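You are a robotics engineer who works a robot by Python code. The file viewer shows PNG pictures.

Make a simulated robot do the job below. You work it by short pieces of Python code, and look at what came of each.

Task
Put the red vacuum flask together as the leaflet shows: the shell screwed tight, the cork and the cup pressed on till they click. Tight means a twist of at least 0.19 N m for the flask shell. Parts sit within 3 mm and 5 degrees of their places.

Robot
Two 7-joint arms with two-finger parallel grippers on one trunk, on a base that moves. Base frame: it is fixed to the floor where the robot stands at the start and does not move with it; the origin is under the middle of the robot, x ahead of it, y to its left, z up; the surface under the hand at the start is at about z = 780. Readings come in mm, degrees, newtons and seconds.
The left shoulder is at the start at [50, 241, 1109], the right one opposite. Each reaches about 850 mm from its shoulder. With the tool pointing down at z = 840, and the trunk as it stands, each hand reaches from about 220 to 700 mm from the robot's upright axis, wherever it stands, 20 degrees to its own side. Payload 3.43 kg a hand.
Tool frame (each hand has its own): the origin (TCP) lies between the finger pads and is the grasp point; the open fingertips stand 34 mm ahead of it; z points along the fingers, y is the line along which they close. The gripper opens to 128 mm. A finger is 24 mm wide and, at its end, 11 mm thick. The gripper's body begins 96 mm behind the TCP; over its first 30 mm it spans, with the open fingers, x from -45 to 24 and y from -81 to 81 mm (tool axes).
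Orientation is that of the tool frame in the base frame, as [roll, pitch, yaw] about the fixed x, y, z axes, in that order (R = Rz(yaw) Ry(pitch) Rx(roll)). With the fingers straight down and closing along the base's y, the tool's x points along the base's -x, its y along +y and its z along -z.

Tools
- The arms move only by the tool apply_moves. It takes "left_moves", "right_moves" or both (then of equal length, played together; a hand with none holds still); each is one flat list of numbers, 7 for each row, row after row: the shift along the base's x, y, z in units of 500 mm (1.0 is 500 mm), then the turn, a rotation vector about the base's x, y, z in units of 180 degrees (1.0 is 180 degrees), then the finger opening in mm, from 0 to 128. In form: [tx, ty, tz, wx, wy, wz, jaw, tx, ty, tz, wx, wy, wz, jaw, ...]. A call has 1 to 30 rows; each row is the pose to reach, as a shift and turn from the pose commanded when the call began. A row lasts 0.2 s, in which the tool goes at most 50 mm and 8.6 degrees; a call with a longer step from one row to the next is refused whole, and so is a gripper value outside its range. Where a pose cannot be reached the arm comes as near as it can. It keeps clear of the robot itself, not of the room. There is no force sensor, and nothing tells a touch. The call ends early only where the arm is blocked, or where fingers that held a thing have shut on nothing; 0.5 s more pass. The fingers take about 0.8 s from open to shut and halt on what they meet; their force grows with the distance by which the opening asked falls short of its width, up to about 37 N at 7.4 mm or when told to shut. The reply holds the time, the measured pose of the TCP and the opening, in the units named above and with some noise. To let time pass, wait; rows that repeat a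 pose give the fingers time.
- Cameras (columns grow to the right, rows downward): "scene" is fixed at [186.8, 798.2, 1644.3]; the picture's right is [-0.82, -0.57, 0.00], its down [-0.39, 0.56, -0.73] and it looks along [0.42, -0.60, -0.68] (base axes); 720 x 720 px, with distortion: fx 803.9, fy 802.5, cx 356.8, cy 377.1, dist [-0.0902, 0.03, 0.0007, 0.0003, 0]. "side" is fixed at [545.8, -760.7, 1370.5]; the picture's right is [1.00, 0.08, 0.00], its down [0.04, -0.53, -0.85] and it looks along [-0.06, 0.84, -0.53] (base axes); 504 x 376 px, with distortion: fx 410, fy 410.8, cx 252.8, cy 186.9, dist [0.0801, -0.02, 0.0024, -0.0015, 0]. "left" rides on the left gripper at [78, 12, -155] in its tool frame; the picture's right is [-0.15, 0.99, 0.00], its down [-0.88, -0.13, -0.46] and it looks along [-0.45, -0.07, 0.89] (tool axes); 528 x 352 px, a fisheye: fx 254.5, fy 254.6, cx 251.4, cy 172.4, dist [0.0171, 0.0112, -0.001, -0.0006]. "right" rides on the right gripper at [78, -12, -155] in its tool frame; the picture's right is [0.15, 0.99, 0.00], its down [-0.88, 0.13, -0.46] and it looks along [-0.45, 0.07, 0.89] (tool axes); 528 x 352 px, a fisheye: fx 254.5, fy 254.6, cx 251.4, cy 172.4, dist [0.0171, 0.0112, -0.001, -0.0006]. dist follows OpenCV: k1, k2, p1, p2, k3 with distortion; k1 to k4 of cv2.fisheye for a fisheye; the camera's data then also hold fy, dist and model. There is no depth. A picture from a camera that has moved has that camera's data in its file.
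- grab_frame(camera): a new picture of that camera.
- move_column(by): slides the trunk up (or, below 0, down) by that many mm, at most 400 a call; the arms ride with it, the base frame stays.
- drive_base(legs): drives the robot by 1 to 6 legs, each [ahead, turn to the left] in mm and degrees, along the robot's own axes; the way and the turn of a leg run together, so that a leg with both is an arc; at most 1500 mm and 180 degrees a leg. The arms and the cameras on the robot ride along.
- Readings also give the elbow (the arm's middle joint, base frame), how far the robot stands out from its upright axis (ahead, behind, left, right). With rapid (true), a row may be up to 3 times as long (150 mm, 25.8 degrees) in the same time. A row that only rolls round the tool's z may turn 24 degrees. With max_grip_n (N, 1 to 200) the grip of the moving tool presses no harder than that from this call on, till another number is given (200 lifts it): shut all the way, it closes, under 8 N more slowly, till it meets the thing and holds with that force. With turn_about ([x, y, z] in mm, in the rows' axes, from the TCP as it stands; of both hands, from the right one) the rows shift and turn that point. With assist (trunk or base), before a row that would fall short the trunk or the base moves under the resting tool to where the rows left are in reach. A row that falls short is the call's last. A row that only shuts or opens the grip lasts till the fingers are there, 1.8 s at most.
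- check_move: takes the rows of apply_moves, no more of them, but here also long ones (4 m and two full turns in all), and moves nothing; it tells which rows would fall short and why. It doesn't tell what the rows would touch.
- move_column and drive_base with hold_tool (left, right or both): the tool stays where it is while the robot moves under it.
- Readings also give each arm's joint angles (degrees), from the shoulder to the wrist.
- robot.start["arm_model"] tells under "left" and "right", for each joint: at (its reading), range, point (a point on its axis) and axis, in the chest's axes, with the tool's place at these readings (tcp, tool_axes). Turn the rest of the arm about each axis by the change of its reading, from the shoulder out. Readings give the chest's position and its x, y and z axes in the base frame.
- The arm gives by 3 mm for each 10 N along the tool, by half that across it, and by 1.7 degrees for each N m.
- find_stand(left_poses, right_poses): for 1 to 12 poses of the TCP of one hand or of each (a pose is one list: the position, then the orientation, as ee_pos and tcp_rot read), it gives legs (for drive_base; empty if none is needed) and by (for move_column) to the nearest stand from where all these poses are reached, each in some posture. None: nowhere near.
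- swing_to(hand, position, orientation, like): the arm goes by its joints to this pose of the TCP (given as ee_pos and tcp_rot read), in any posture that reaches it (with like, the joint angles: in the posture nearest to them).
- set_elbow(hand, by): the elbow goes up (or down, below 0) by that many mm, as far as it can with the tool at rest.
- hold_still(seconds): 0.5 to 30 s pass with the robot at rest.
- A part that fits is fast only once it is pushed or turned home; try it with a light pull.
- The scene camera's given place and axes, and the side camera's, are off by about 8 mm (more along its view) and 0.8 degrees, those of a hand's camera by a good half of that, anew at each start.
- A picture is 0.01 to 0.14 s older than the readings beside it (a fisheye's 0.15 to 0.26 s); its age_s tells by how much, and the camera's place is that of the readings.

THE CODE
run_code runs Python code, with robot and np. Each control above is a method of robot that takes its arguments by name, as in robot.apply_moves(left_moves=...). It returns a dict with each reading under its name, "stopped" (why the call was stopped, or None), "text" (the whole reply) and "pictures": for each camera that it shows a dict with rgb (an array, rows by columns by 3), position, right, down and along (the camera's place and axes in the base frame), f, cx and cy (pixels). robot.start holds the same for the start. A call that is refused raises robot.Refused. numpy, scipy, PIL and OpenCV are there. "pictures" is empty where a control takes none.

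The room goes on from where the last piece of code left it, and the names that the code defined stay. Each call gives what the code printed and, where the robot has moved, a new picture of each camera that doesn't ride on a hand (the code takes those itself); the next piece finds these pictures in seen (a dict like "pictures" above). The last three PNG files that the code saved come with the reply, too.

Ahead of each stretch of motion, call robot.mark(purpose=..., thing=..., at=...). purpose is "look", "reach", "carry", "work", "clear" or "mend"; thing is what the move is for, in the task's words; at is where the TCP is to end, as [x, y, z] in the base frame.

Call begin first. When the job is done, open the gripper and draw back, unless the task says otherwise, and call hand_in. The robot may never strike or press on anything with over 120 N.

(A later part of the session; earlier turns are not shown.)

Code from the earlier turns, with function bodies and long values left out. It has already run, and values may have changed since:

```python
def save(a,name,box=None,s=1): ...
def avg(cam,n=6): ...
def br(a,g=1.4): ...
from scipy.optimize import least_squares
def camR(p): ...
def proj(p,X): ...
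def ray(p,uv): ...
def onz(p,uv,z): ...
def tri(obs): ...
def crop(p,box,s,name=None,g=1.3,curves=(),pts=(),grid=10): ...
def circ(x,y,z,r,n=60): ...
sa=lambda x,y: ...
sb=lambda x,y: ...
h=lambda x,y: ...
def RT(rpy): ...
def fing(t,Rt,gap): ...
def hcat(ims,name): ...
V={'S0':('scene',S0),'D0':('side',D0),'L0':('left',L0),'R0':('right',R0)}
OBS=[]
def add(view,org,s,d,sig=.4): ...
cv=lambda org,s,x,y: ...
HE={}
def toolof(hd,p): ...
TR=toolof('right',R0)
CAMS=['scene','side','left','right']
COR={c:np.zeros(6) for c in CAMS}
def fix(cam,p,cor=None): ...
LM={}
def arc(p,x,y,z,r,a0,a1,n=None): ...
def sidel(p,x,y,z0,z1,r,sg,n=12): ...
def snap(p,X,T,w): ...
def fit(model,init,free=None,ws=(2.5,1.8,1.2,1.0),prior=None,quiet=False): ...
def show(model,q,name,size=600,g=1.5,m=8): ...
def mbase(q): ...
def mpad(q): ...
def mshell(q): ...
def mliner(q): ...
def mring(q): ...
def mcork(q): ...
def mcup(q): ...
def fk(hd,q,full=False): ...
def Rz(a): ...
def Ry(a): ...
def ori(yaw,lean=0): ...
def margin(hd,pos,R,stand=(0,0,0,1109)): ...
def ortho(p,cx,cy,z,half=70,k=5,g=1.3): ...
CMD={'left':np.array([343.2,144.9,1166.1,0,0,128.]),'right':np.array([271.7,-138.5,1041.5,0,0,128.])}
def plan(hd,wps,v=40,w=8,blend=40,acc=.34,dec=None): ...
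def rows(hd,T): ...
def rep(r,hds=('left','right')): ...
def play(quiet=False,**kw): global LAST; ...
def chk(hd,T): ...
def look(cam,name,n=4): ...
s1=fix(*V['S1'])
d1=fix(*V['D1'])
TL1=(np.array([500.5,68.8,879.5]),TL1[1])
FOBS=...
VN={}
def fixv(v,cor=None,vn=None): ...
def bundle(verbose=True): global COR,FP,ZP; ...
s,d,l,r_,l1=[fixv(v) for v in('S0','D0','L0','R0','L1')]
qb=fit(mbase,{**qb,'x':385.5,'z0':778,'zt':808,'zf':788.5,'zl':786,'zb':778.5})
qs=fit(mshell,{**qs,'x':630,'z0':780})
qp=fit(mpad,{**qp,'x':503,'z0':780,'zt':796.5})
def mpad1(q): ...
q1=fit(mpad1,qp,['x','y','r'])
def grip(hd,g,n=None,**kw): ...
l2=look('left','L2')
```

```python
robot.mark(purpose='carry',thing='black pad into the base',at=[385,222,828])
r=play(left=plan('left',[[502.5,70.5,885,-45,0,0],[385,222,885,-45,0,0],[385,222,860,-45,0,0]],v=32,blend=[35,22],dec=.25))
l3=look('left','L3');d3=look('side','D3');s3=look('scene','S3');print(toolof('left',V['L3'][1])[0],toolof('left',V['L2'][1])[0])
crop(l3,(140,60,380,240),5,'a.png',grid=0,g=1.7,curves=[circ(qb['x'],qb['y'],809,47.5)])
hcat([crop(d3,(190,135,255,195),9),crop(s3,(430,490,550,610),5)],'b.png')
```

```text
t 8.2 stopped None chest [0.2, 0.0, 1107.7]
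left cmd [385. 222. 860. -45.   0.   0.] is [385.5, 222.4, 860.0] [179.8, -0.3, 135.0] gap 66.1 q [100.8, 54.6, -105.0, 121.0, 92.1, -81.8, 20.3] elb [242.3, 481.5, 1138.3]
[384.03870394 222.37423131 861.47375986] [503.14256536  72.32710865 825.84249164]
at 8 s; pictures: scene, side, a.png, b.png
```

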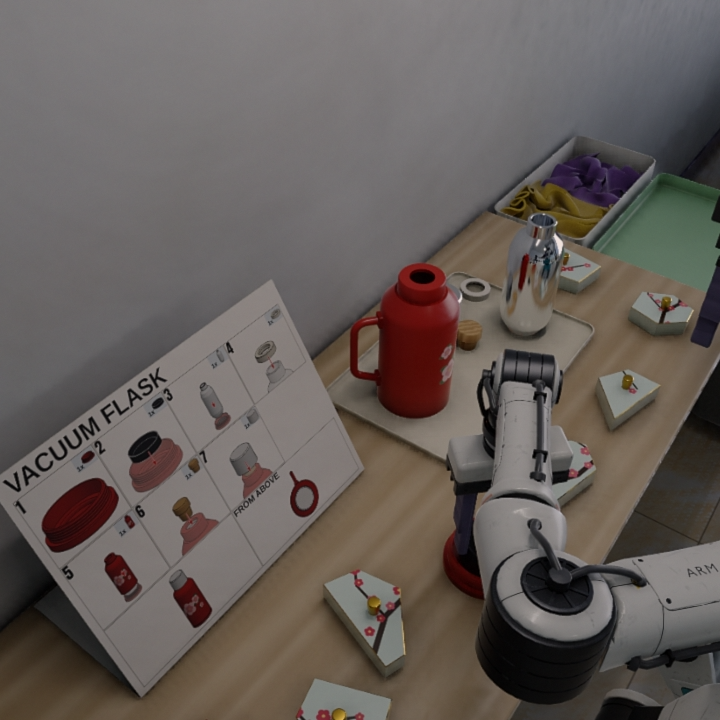

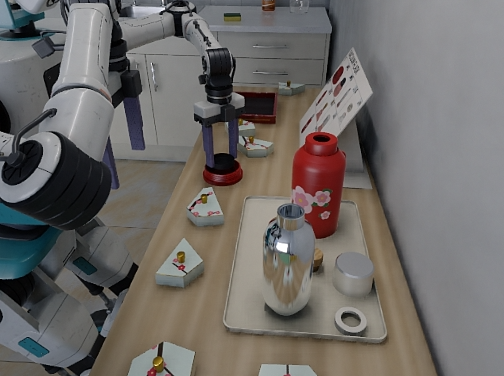

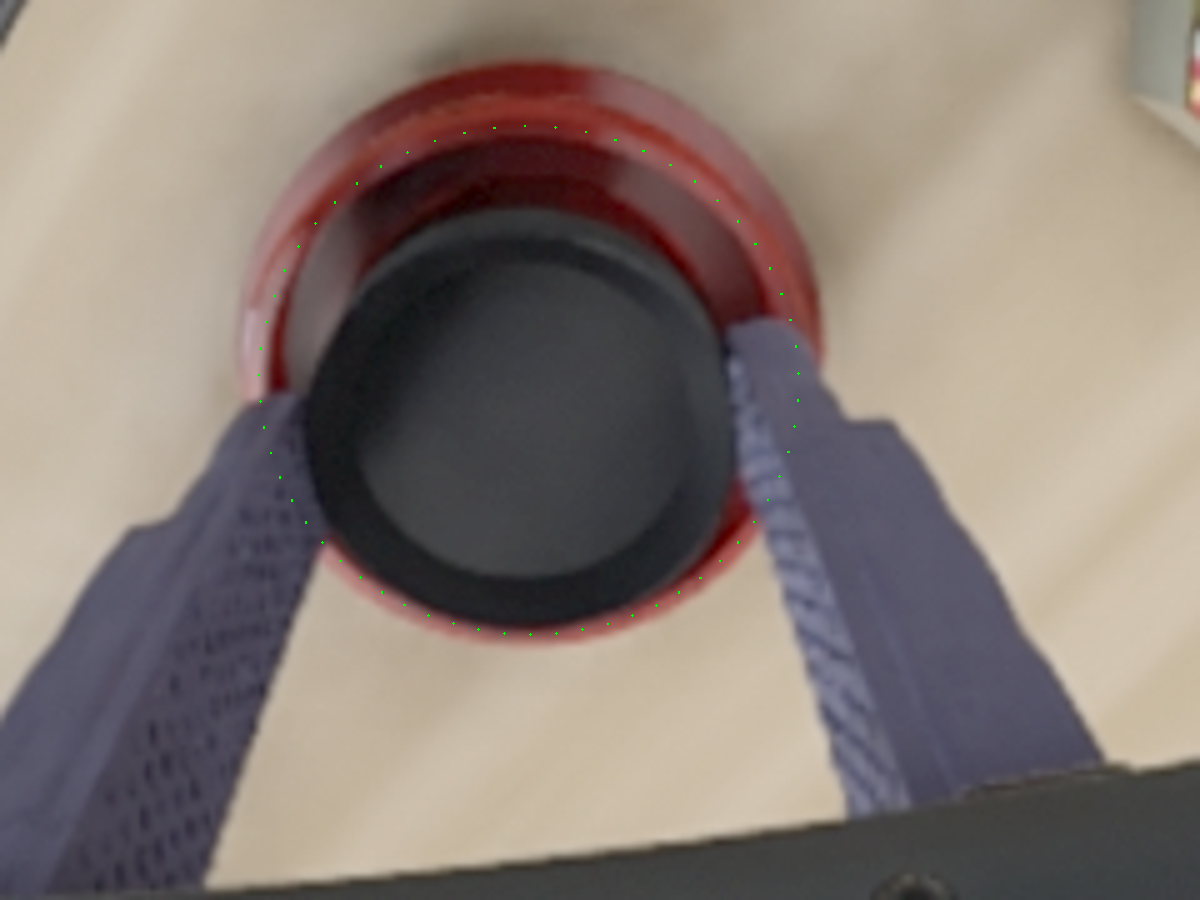

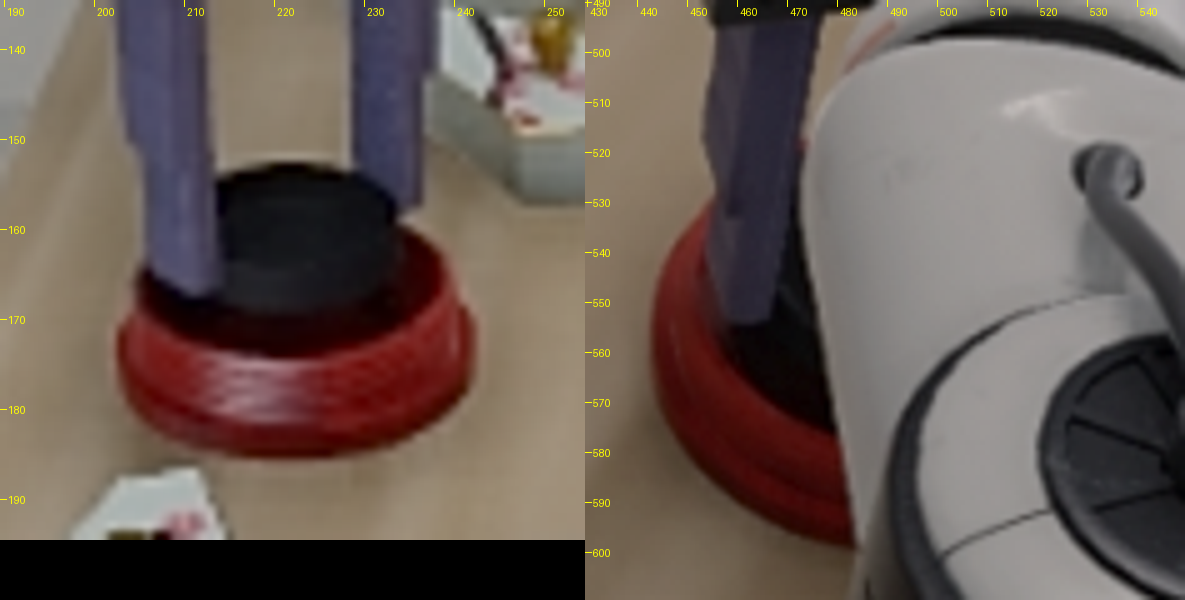

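```python
l3=look('left','L3');d3=look('side','D3');print(toolof('left',V['L3'][1]))
def mb3(q):
    x,y=q['x'],q['y'];p=l3
    return [(p,arc(p,x,y,779.5,q['rf'],-75,75)),(p,arc(p,x,y,809,q['ri'],-70,70)),(p,arc(p,x,y,808.5,q['ro'],135,225))]
def mp3(q):
    x,y=q['x'],q['y'];p=l3;z=q['z']
    return [(p,arc(p,x,y,z+7.8,q['ri'],100,260)),(p,arc(p,x,y,z,q['r'],-50,50)),(p,arc(p,x,y,z+16.5,q['r'],120,240))]
a=fit(mb3,dict(x=385,y=222,rf=56,ri=45.5,ro=49))
zz=toolof('left',V['L3'][1])[0][2]-825.8+782
b=fit(mp3,dict(x=384,y=222,z=zz,ri=27.2,r=33.2),['x','y','ri','r'],ws=(4,3,2,1))
c=fit(lambda q:[(d3,arc(d3,q['x'],q['y'],zz+16.5,33,130,230)),(d3,arc(d3,q['x'],q['y'],zz,33,-10,70))],dict(x=b['x'],y=b['y']))
show(lambda q:mb3(a)+mp3(b),None,'a.png',900,g=1.8)
crop(s,(435,510,540,605),10,'b.png',g=2,curves=[circ(385.1,222,809,45.5),circ(385.1,222,789.5,45.5),circ(385.1,222,789.5,35),circ(385.1,222,783.5,35)])
```

```text
(array([384.03870394, 222.37423131, 861.47375986]), array([[-7.05227677e-01,  7.08980479e-01, -7.76568707e-04],
       [ 7.08955001e-01,  7.05210851e-01,  7.77577419e-03],
       [ 6.06051679e-03,  4.93313890e-03, -9.99969467e-01]]))
{'x': 385.97, 'y': 220.51, 'rf': 57.56, 'ri': 47.34, 'ro': 45.45} rms 0.33 49
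{'x': 384.28, 'y': 222.19, 'ri': 27.15, 'r': 34.84} rms 0.21 42
{'x': 384.74, 'y': 220.05} rms 0.16 23
at 8 s; pictures: a.png, b.png
```

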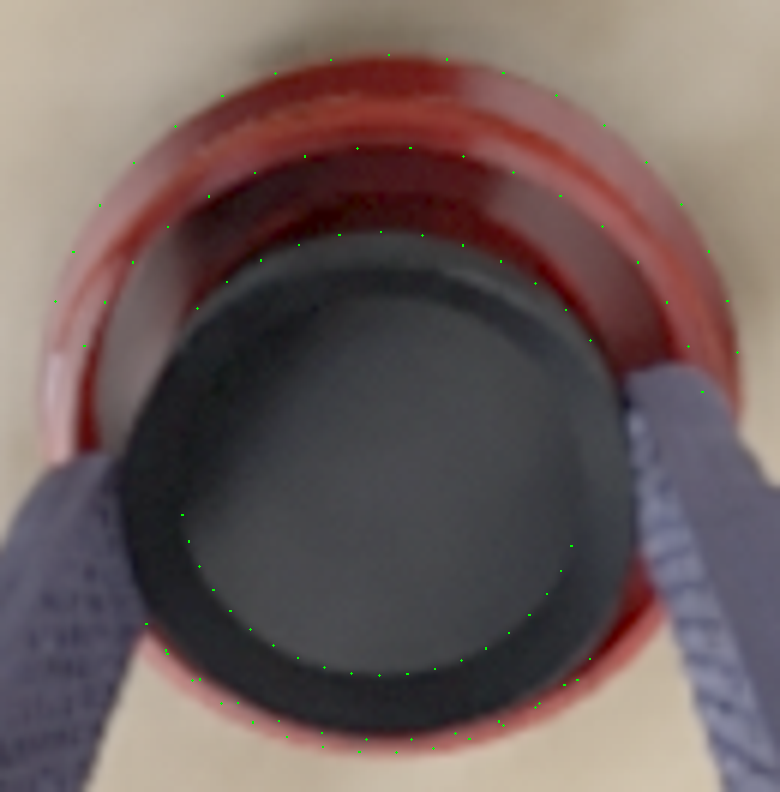

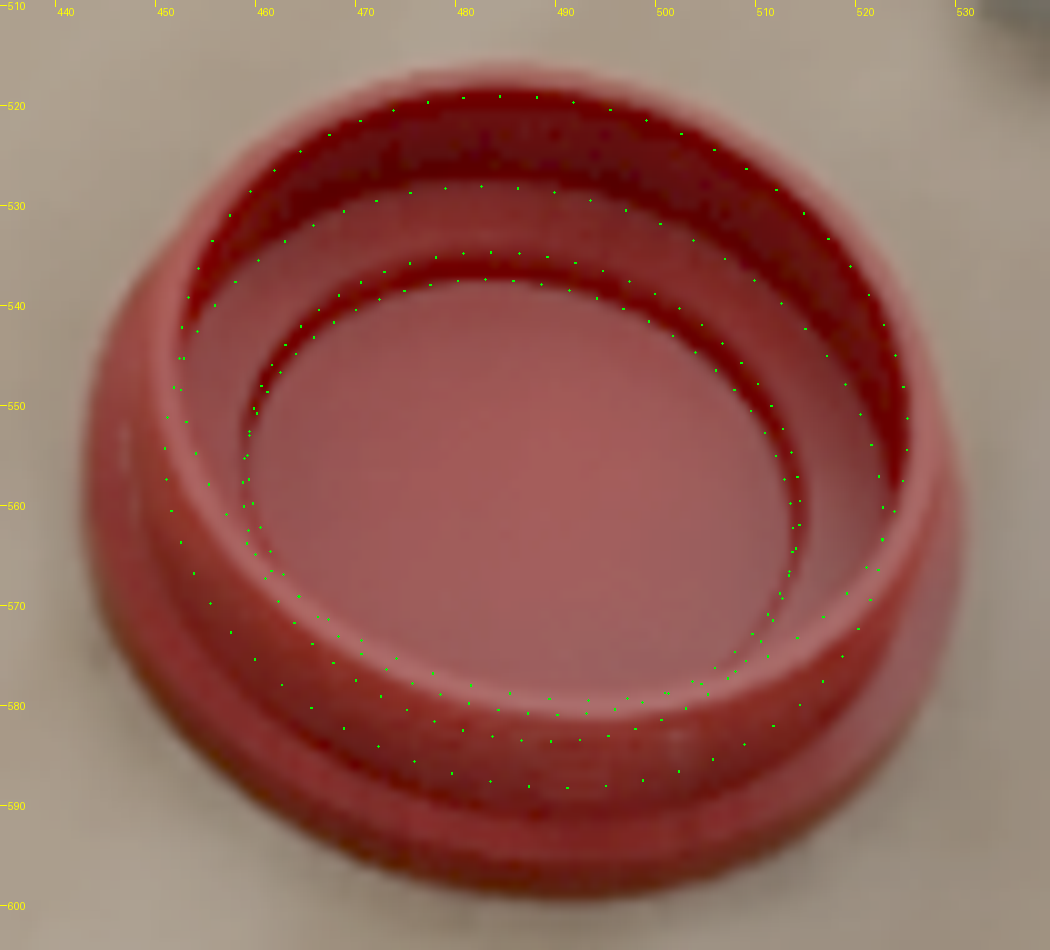

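```python
r=play(left=plan('left',[[386,222.2,850,-45,0,0],[386,222.2,826.5,-45,0,0]],v=8,blend=4,dec=.3,acc=.5))
l4=look('left','L4');print(toolof('left',V['L4'][1])[0])
crop(l4,(140,60,380,240),5,'a.png',grid=0,g=1.7,curves=[circ(qb['x'],qb['y'],809,46.3)])
```

```text
t 9.8 stopped None chest [0.1, -0.1, 1103.3]
left cmd [386.  222.2 826.5 -45.    0.    0. ] is [386.4, 222.3, 826.7] [-179.9, 0.1, 135.1] gap 66.1 q [99.2, 54.0, -108.9, 120.1, 89.1, -77.3, 20.4] elb [249.5, 484.5, 1128.6]
[385.76338043 223.10507367 827.99017331]
at 10 s; pictures: scene, side, a.png
```

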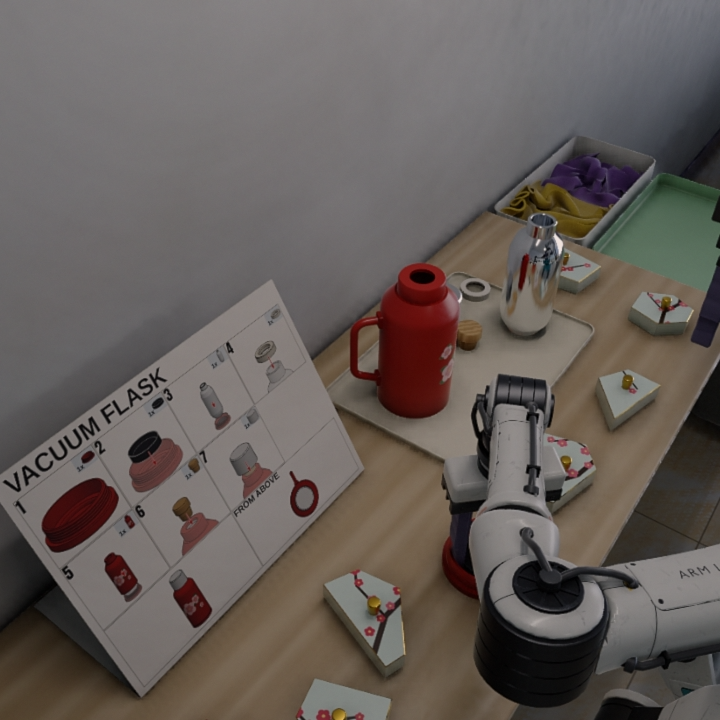

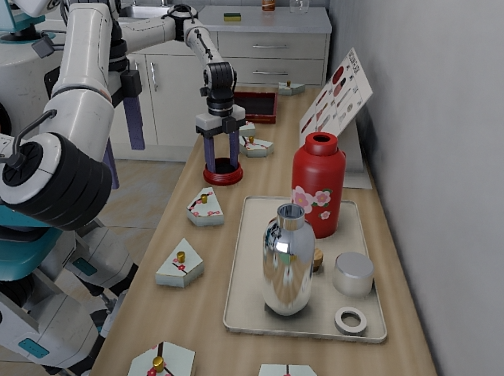

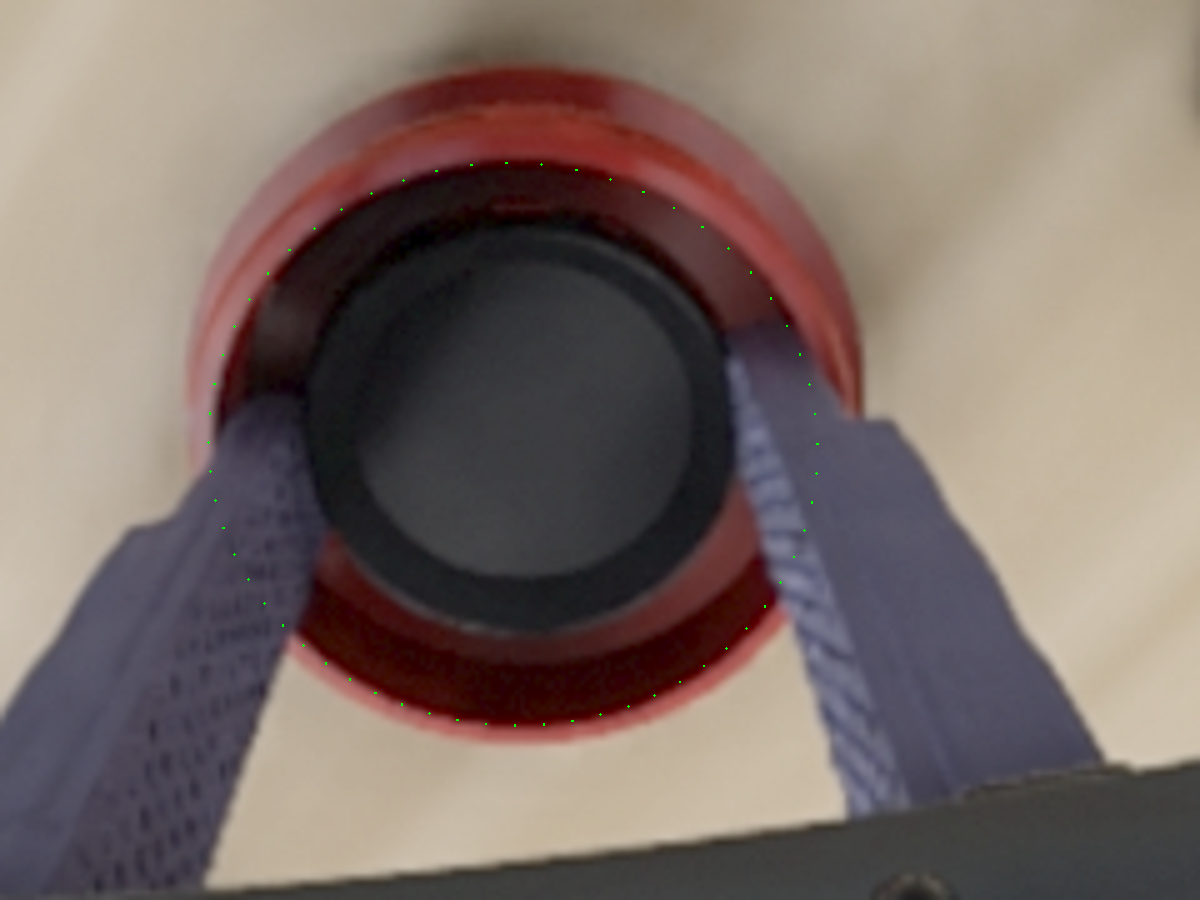

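```python
robot.mark(purpose='clear',thing='black pad',at=[386,222,860])
r=grip('left',68.4)
r=play(left=plan('left',[[386,222.2,852,-45,0,68.4]],v=12,acc=.34,dec=.5))
l5=look('left','L5');print(toolof('left',V['L5'][1])[0])
crop(l5,(140,60,380,240),5,'a.png',grid=0,g=1.7,curves=[circ(qb['x'],qb['y'],809,46.3),circ(qb['x'],qb['y'],791,27.2)])
```

```text
t 10.5 stopped None chest [-0.0, -0.0, 1103.3]
left cmd [386.  222.2 826.5 -45.    0.   68.4] is [386.4, 222.3, 826.7] [179.9, 0.2, 135.3] gap 70.6 q [99.3, 54.0, -108.9, 120.2, 88.9, -77.4, 20.7] elb [249.5, 484.5, 1128.6]
t 11.6 stopped None chest [0.2, 0.1, 1103.3]
left cmd [386.  222.2 852.  -45.    0.   68.4] is [385.1, 222.3, 850.1] [179.8, 0.0, 135.1] gap 67.2 q [101.6, 54.6, -106.8, 120.8, 92.0, -80.2, 20.2] elb [243.2, 483.4, 1138.2]
[384.60692616 222.06323782 851.27872671]
at 12 s; pictures: scene, side, a.png
```

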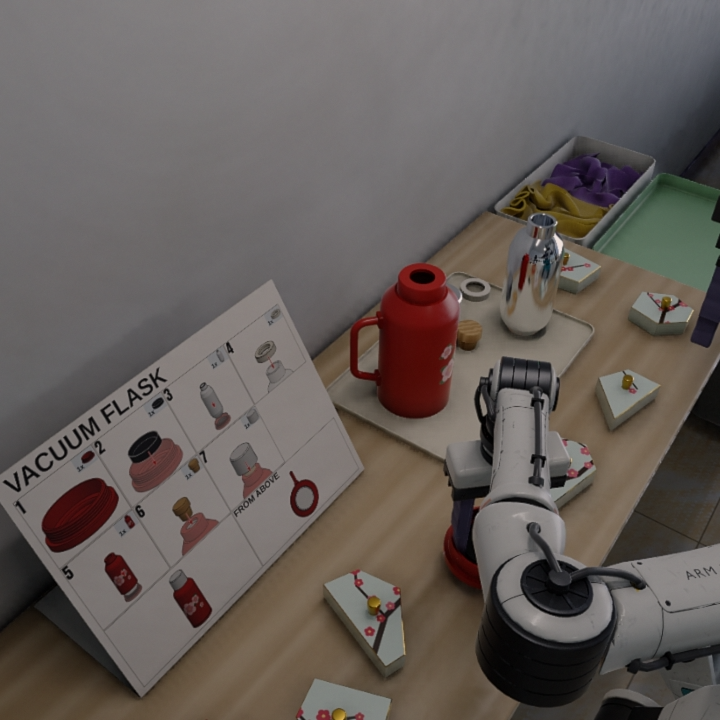

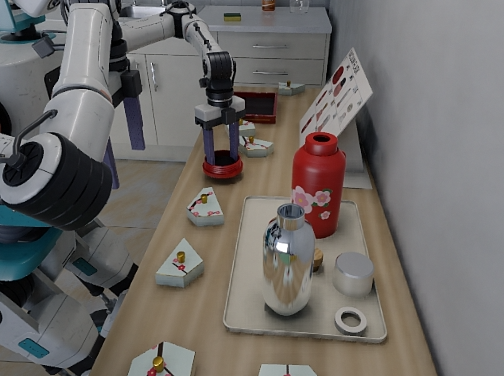

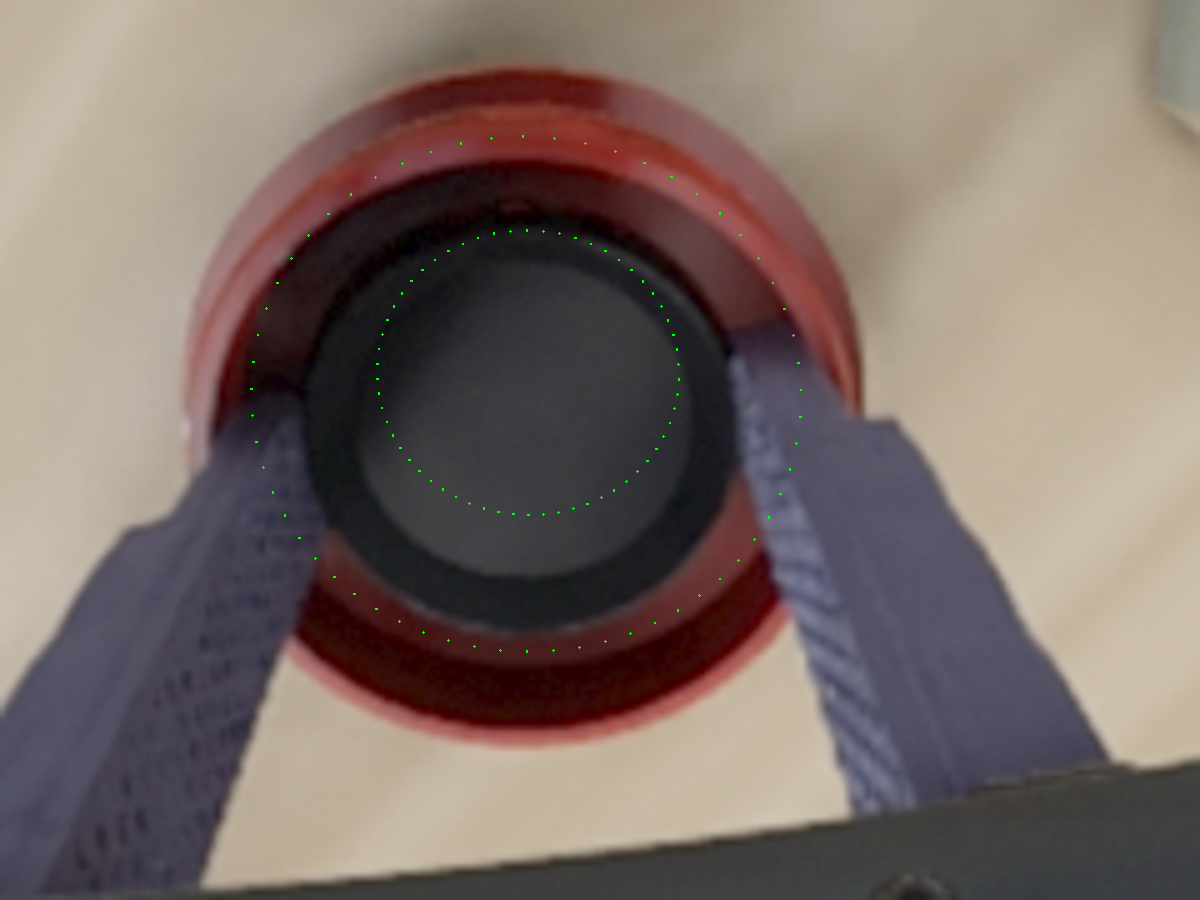

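```python
def toolpic(v):
    cam,p=V[v];q=dict(p);q['position']=HE[cam][0]*[-1,1,-1];M=HE[cam][1]*[-1,1,-1];q['right'],q['down'],q['along']=M
    return fix(cam,q)   # frame: TCP at origin, axes as the base's at yaw 0
for v in('L2','L3','L4','L5'):
    p=toolpic(v);print(v)
    fit(lambda q:[(p,arc(p,q['x'],q['y'],-36.3,q['r'],60,260,40))],dict(x=0,y=0,r=27.2))
    if v in('L2',): fit(lambda q:[(p,arc(p,q['x'],q['y'],-27.6,q['r'],110,250,40)),(p,arc(p,q['x'],q['y'],-44,q['r'],-50,50,30))],dict(x=0,y=0,r=33.2))
    if v in('L4','L5'):
        fit(lambda q:[(p,arc(p,q['x'],q['y'],-17.7,q['r'],-75,75,40)),(p,arc(p,q['x'],q['y'],-17.7,q['r'],135,225,30))],dict(x=0,y=0,r=46.3))
        fit(lambda q:[(p,arc(p,q['x'],q['y'],-47,q['r'],-70,70,40))],dict(x=0,y=0,r=56))
hcat([crop(V[v][1],(160,65,340,225),5,g=2.2,grid=0) for v in('L4','L5')],'a.png')
df=np.clip(128+3*(V['L5'][1]['rgb'].astype(int)-V['L4'][1]['rgb']),0,255).astype(np.uint8)
save(df,'b.png',(160,65,340,225),5)
s5=look('scene','S5');d5=look('side','D5')
hcat([crop(d5,(190,135,255,195),10),crop(s5,(430,480,510,600),7,g=1.7)],'c.png')
```

```text
L2
{'x': 0.14, 'y': -0.26, 'r': 27.54} rms 0.24 34
{'x': -0.01, 'y': 0.02, 'r': 34.04} rms 0.14 73
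L3
{'x': 0.47, 'y': -0.26, 'r': 27.41} rms 0.22 35
L4
{'x': 0.46, 'y': -0.2, 'r': 27.43} rms 0.19 35
{'x': -0.15, 'y': 0.11, 'r': 46.55} rms 0.16 70
{'x': 2.21, 'y': -0.35, 'r': 58.78} rms 0.29 43
L5
{'x': 0.3, 'y': -0.07, 'r': 27.41} rms 0.19 36
{'x': 0.12, 'y': -0.05, 'r': 46.82} rms 0.15 69
{'x': 2.97, 'y': -0.85, 'r': 59.32} rms 0.26 43
at 12 s; pictures: a.png, b.png, c.png
```

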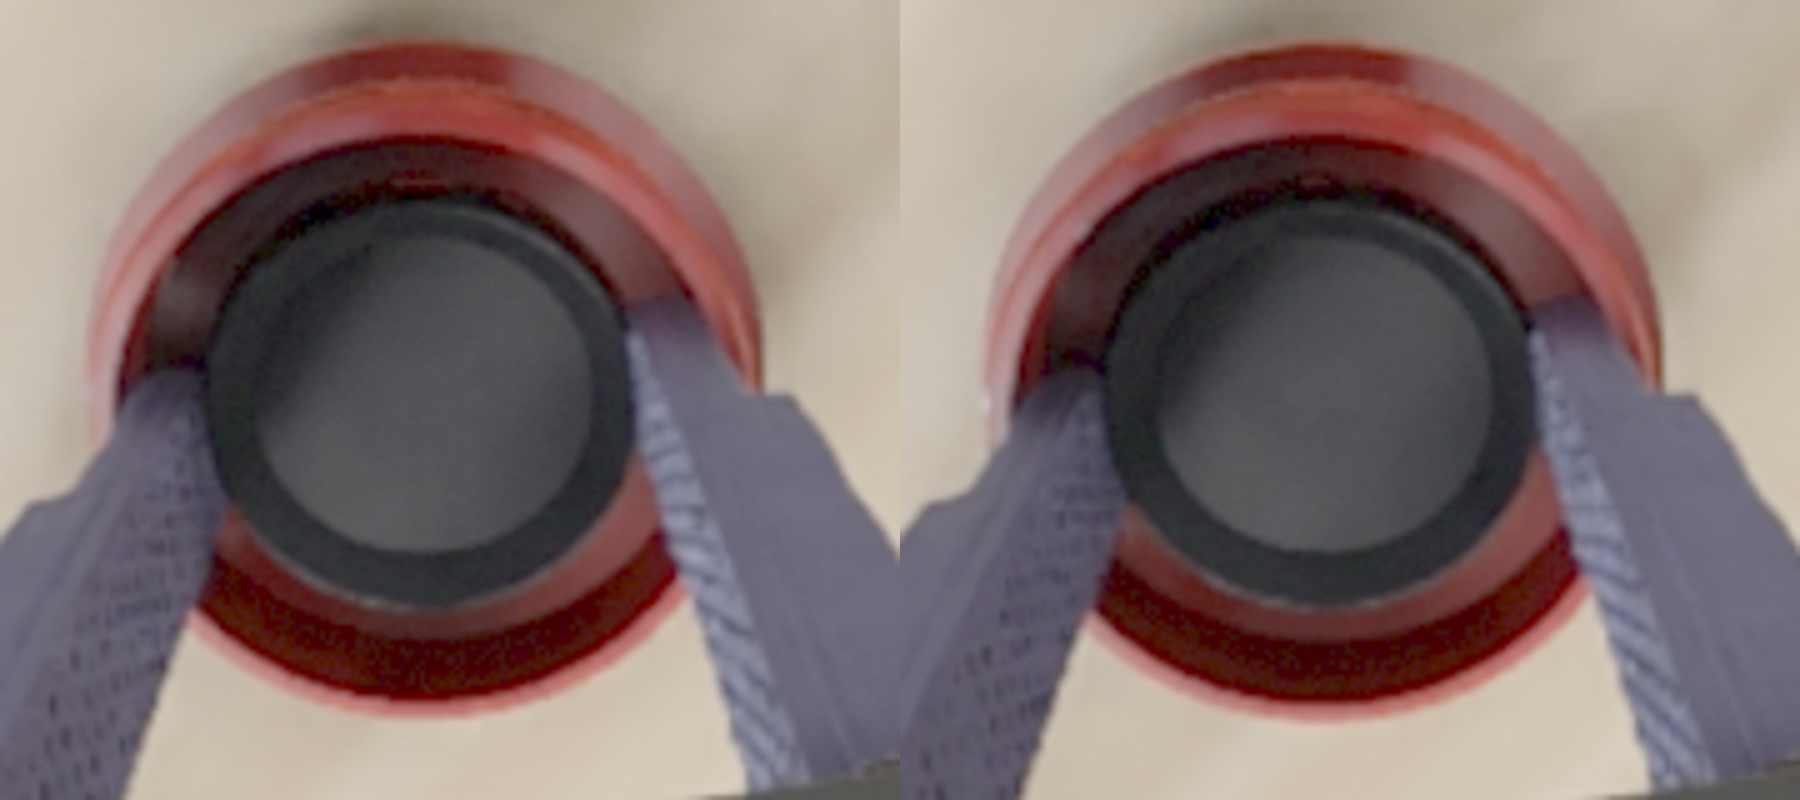

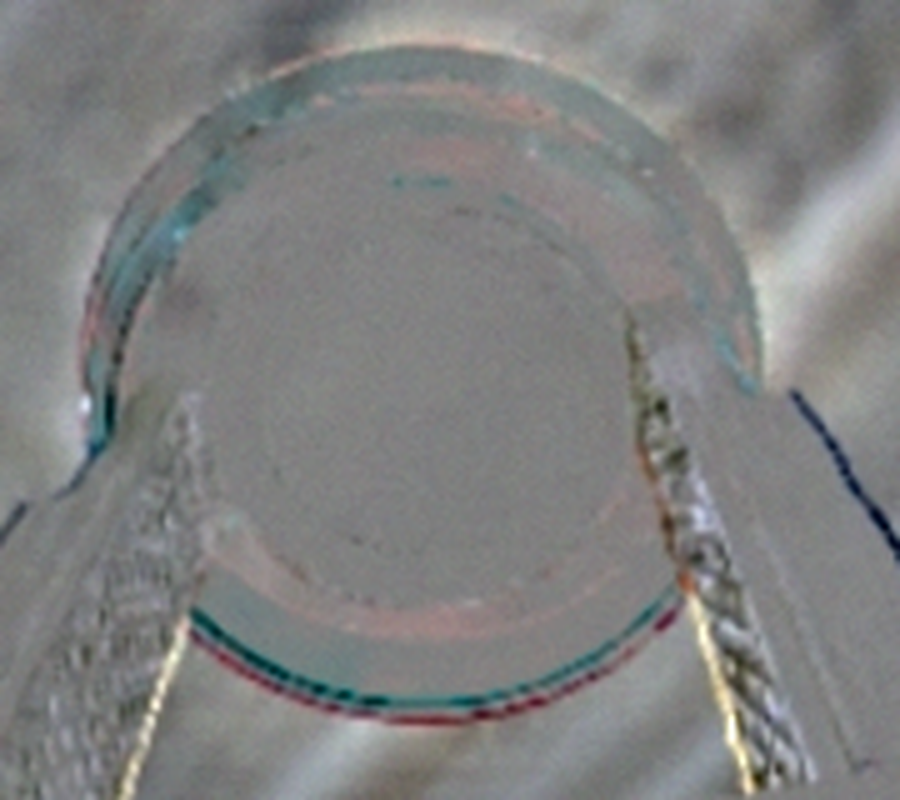

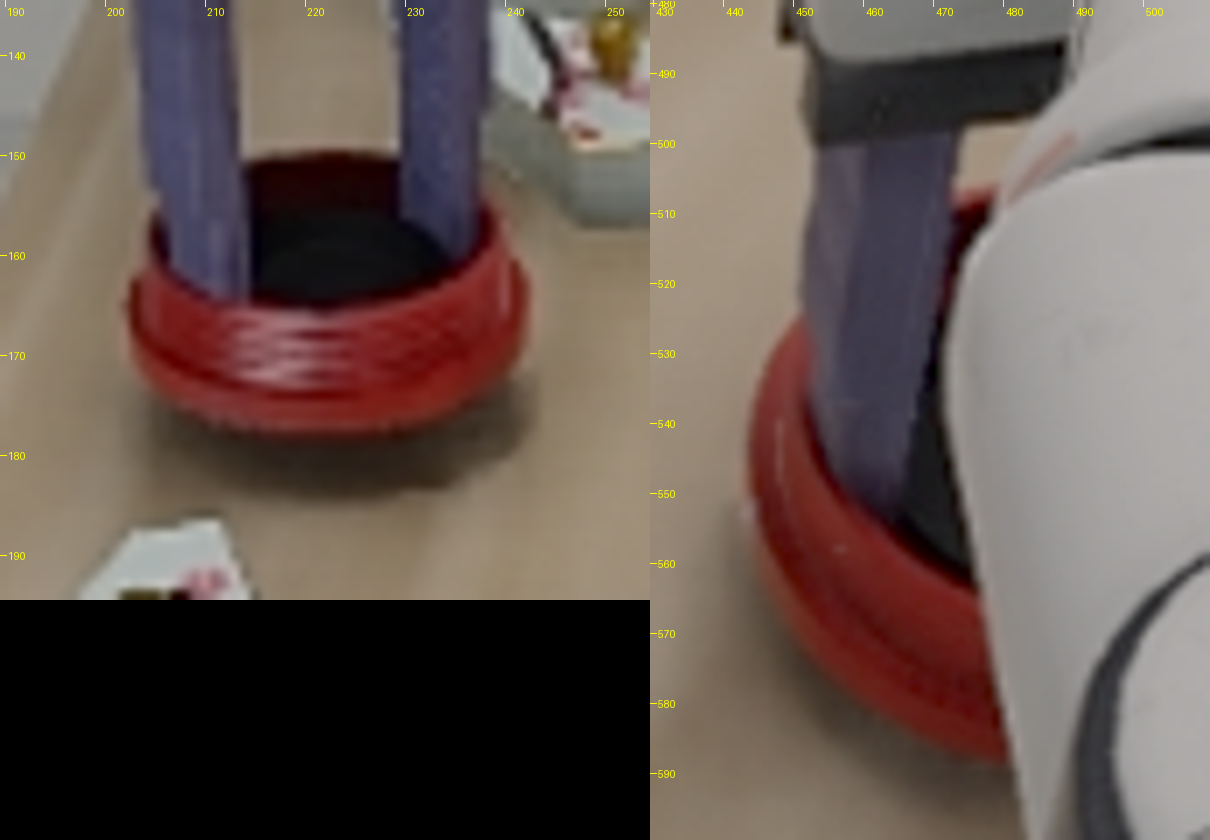

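```python
robot.mark(purpose='mend',thing='base and black pad',at=[386,222,836])
r=play(left=plan('left',[[386,222.2,826.3,-45,0,68.4]],v=12,acc=.5,dec=.25))
r=grip('left',0,20)
r=play(left=plan('left',[[386.6,222.2,837.5,-45,0,0]],v=7,acc=.5,dec=.5))
l6=look('left','L6');print(toolof('left',V['L6'][1])[0])
crop(l6,(140,60,380,240),5,'a.png',grid=0,g=1.7,curves=[circ(qb['x'],qb['y'],809,46.3)])
```

```text
t 12.8 stopped None chest [0.1, 0.1, 1103.4]
left cmd [386.  222.2 826.3 -45.    0.   68.4] is [385.3, 222.9, 826.1] [179.9, 0.0, 135.1] gap 67.2 q [98.5, 54.1, -108.1, 120.2, 88.7, -77.8, 20.6] elb [246.7, 479.3, 1123.2]
t 13.5 stopped None chest [-0.0, -0.0, 1103.3]
left cmd [386.  222.2 826.3 -45.    0.    0. ] is [385.3, 222.8, 826.2] [179.9, 0.0, 135.1] gap 66.0 q [98.5, 54.1, -108.0, 120.2, 88.7, -77.8, 20.6] elb [246.7, 479.3, 1123.2]
t 14.6 stopped None chest [0.2, 0.1, 1103.3]
left cmd [386.6 222.2 837.5 -45.    0.    0. ] is [387.8, 222.6, 837.2] [179.8, -0.1, 135.1] gap 65.9 q [99.6, 54.2, -107.1, 120.3, 90.1, -79.1, 20.4] elb [243.9, 479.5, 1131.2]
[386.71389329 221.32473763 839.21748559]
at 15 s; pictures: scene, side, a.png
```

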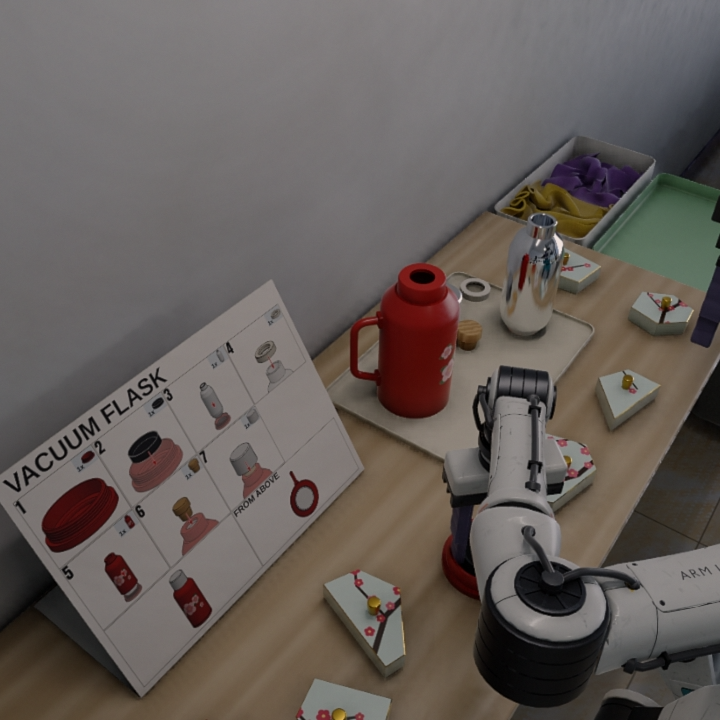

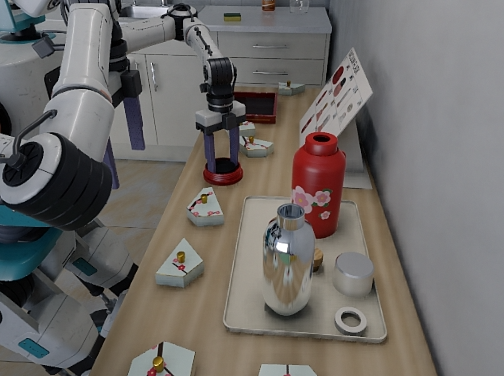

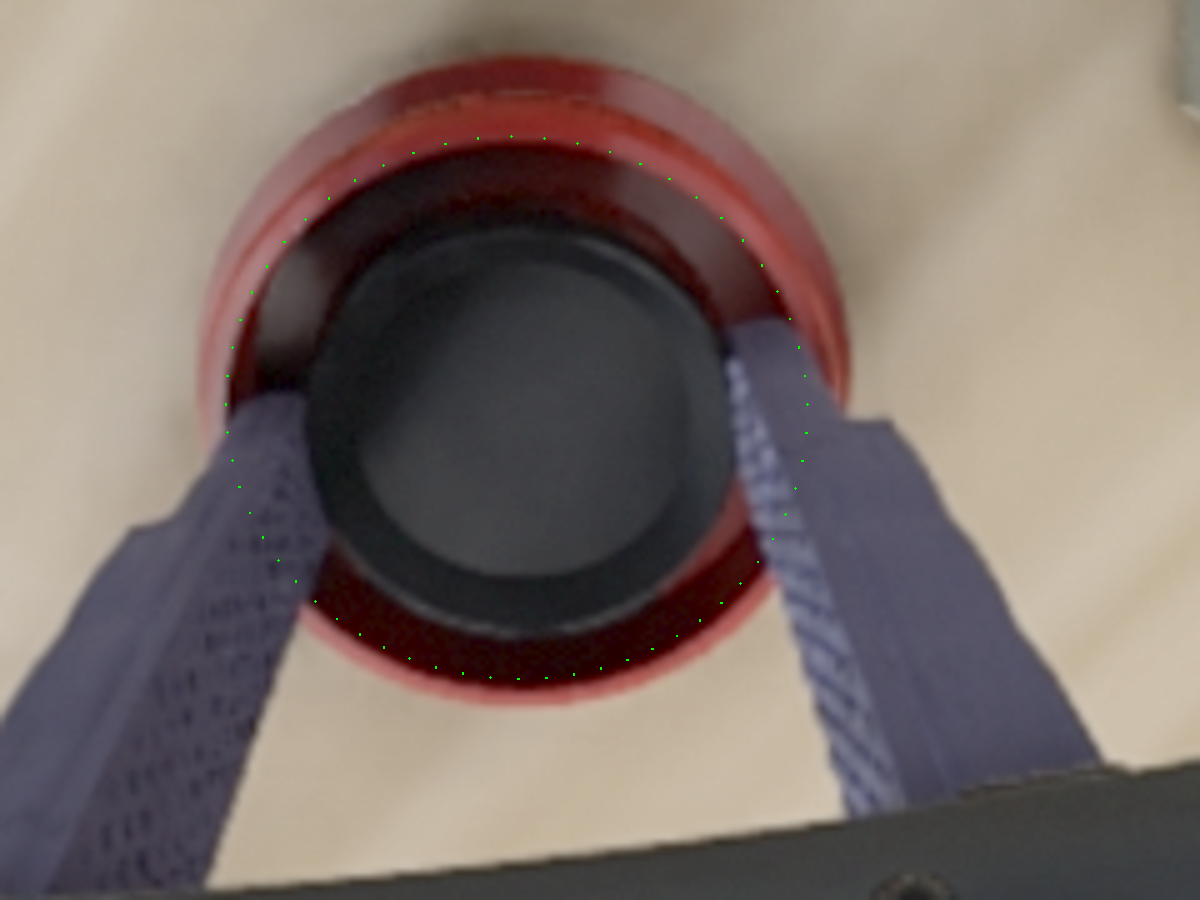

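```python
r=grip('left',69.3)
r=grip('left',61)
l7=look('left','L7');print(toolof('left',V['L7'][1])[0])
crop(l7,(140,60,380,240),5,'a.png',grid=0,g=1.7)
```

```text
t 15.2 stopped None chest [0.2, 0.1, 1103.3]
left cmd [386.6 222.2 837.5 -45.    0.   69.3] is [387.8, 222.7, 837.1] [179.9, 0.0, 135.1] gap 67.9 q [99.5, 54.2, -107.1, 120.3, 90.1, -79.1, 20.4] elb [243.9, 479.5, 1131.2]
t 15.8 stopped None chest [0.2, 0.1, 1103.3]
left cmd [386.6 222.2 837.5 -45.    0.   61. ] is [387.8, 222.6, 837.2] [179.9, 0.0, 135.1] gap 62.7 q [99.5, 54.2, -107.1, 120.3, 90.1, -79.1, 20.4] elb [243.9, 479.5, 1131.2]
[386.73510837 221.28122507 839.15255764]
at 16 s; pictures: scene, side, a.png
```

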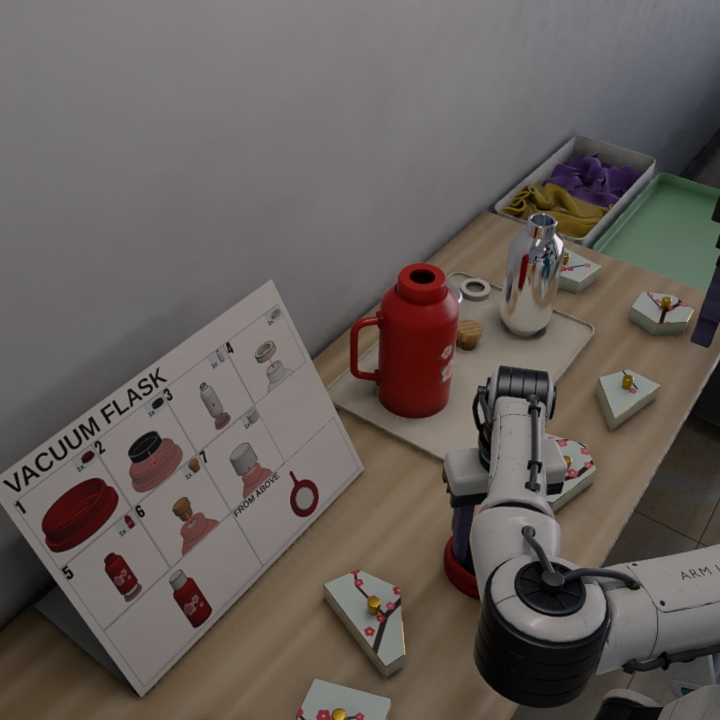

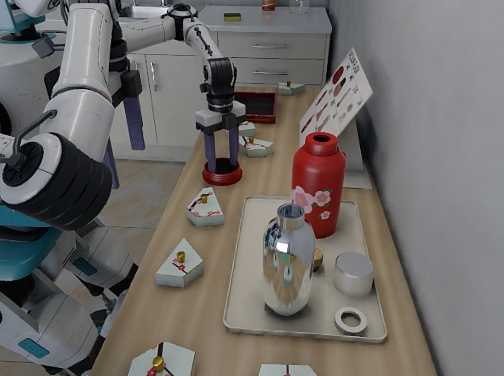

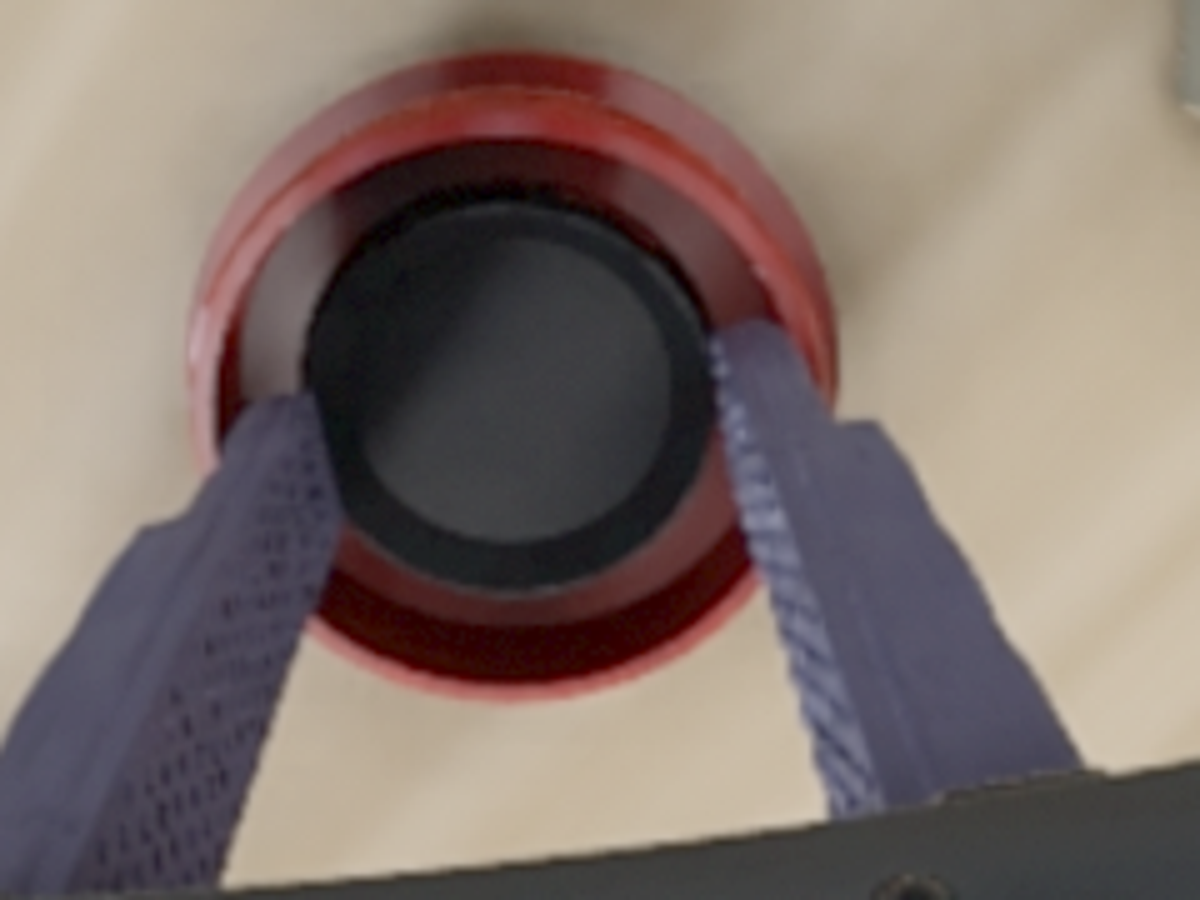

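```python
T=plan('left',[[386.6,222.2,915,-45,0,61],[295,345,985,-45,0,128]],blend=50)
chk('left',T)
robot.mark(purpose='clear',thing='base with the pad',at=[295,345,985])
r=play(left=T)
s8=look('scene','S8');d8=look('side','D8')
hcat([crop(s8,(435,510,540,605),7,g=1.9),crop(d8,(195,150,250,192),12,g=1.6)],'a.png')
robot.mark(purpose='reach',thing='glass liner',at=[567,-231,1010])
r=robot.move_column(by=115);rep(r)
```

```text
8 every row is in reach
t 17.9 stopped None chest [0.3, -0.0, 1103.7]
left cmd [295. 345. 985. -45.   0. 128.] is [293.9, 344.7, 982.9] [179.7, 0.0, 135.1] gap 128.0 q [118.9, 84.7, -93.4, 131.1, 109.1, -106.9, 4.3] elb [93.8, 549.3, 1125.6]
t 19.9 stopped None chest [-0.5, 0.4, 1218.8]
left cmd [295. 345. 985. -45.   0. 128.] is [295.0, 346.0, 1099.2] [179.7, -0.1, 135.1] gap 128.0 q [119.7, 84.7, -94.5, 131.1, 108.9, -106.9, 4.2] elb [93.4, 545.6, 1241.6]
right cmd [ 271.7 -138.5 1041.5    0.     0.   128. ] is [272.8, -138.2, 1154.6] [-180.0, 0.0, -180.0] gap 127.8 q [95.3, 34.5, -55.4, 128.9, -60.8, 115.2, -77.5] elb [311.8, -406.3, 1254.6]
at 20 s; pictures: scene, side, a.png
```

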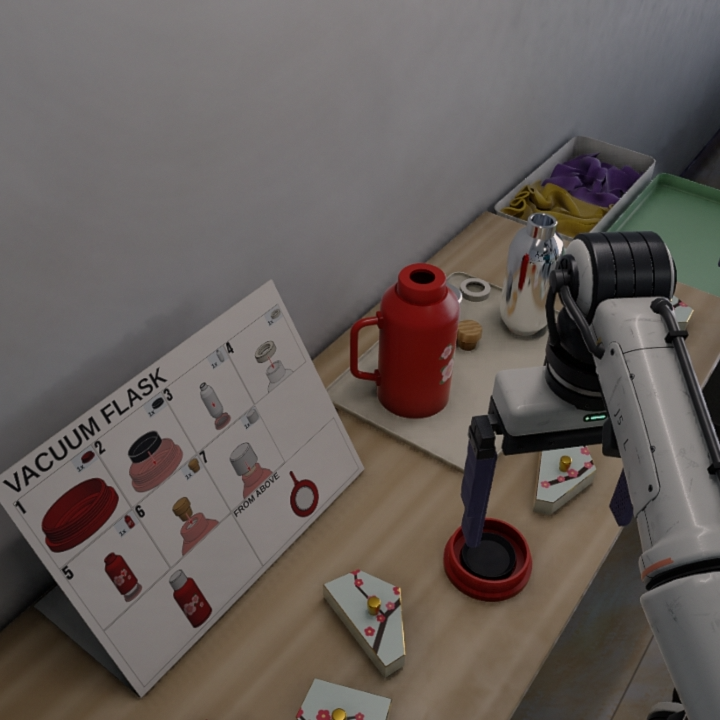

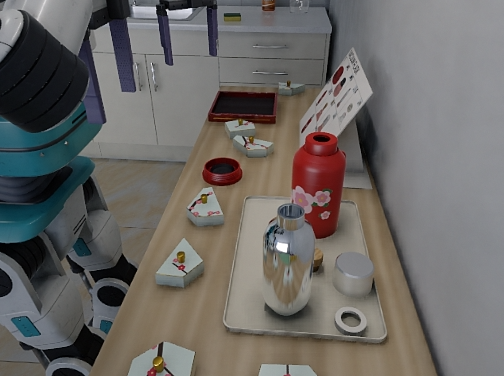

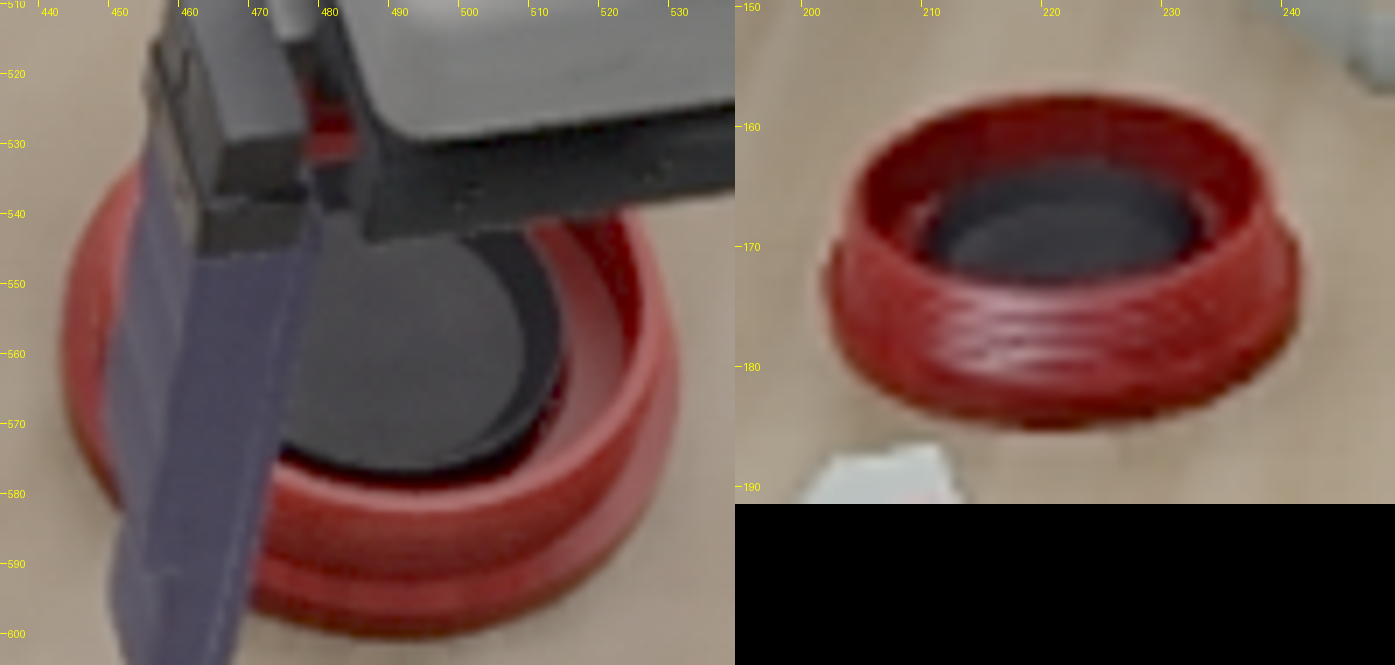

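```python
r9=look('right','R9');l9=look('left','L9');RD9=r
print(toolof('right',V['R9'][1])[0],toolof('left',V['L9'][1])[0])
r=robot.drive_base(legs=[[0,25]]);print(r['text']);LAST=r
r10=look('right','R10');l10=look('left','L10');s10=look('scene','S10');d10=look('side','D10')
print(toolof('right',V['R10'][1])[0],toolof('left',V['L10'][1])[0])
crop(r10,(0,0,528,300),3,'a.png',grid=0,pts=[proj(r10,LM[n])[0] for n in LM])
crop(r9,(0,0,528,300),3,'b.png',grid=0,pts=[proj(r9,LM[n])[0] for n in LM])
```

```text
[ 271.47690916 -137.96873284 1155.84710652] [ 293.52358617  345.36414888 1099.46677234]
time_s: 21.7
left_ee_pos: [120.8, 437.7, 1098.3]
left_tcp_rot: [179.8, 0.0, 160.0]
left_finger_gap: 128.0
left_joint angles: [119.8, 84.7, -94.5, 131.1, 108.9, -106.9, 4.2]
left_elbow: [-147.0, 536.0, 1242.1]
right_ee_pos: [306.1, -10.7, 1155.1]
right_tcp_rot: [-180.0, 0.0, -155.0]
right_finger_gap: 127.8
right_joint angles: [95.4, 34.4, -55.4, 128.9, -60.8, 115.2, -77.5]
right_elbow: [453.6, -231.0, 1254.3]
trunk travel left (down, up): [-390.0, 11.0]
robot x, y, heading: [0.9, 5.8, 25.0]
stands out: [379.0, 280.0, 610.0, 473.0]
chest position: [-0.5, 0.0, 1218.9]
chest axes: [[0.906, 0.4232, -0.0001], [-0.4232, 0.906, 0.0003], [0.0002, -0.0003, 1.0]]
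[ 304.81033842   -9.77747283 1156.22397623] [ 120.91467213  437.92205383 1100.19893577]
at 22 s; pictures: scene, side, a.png, b.png
```

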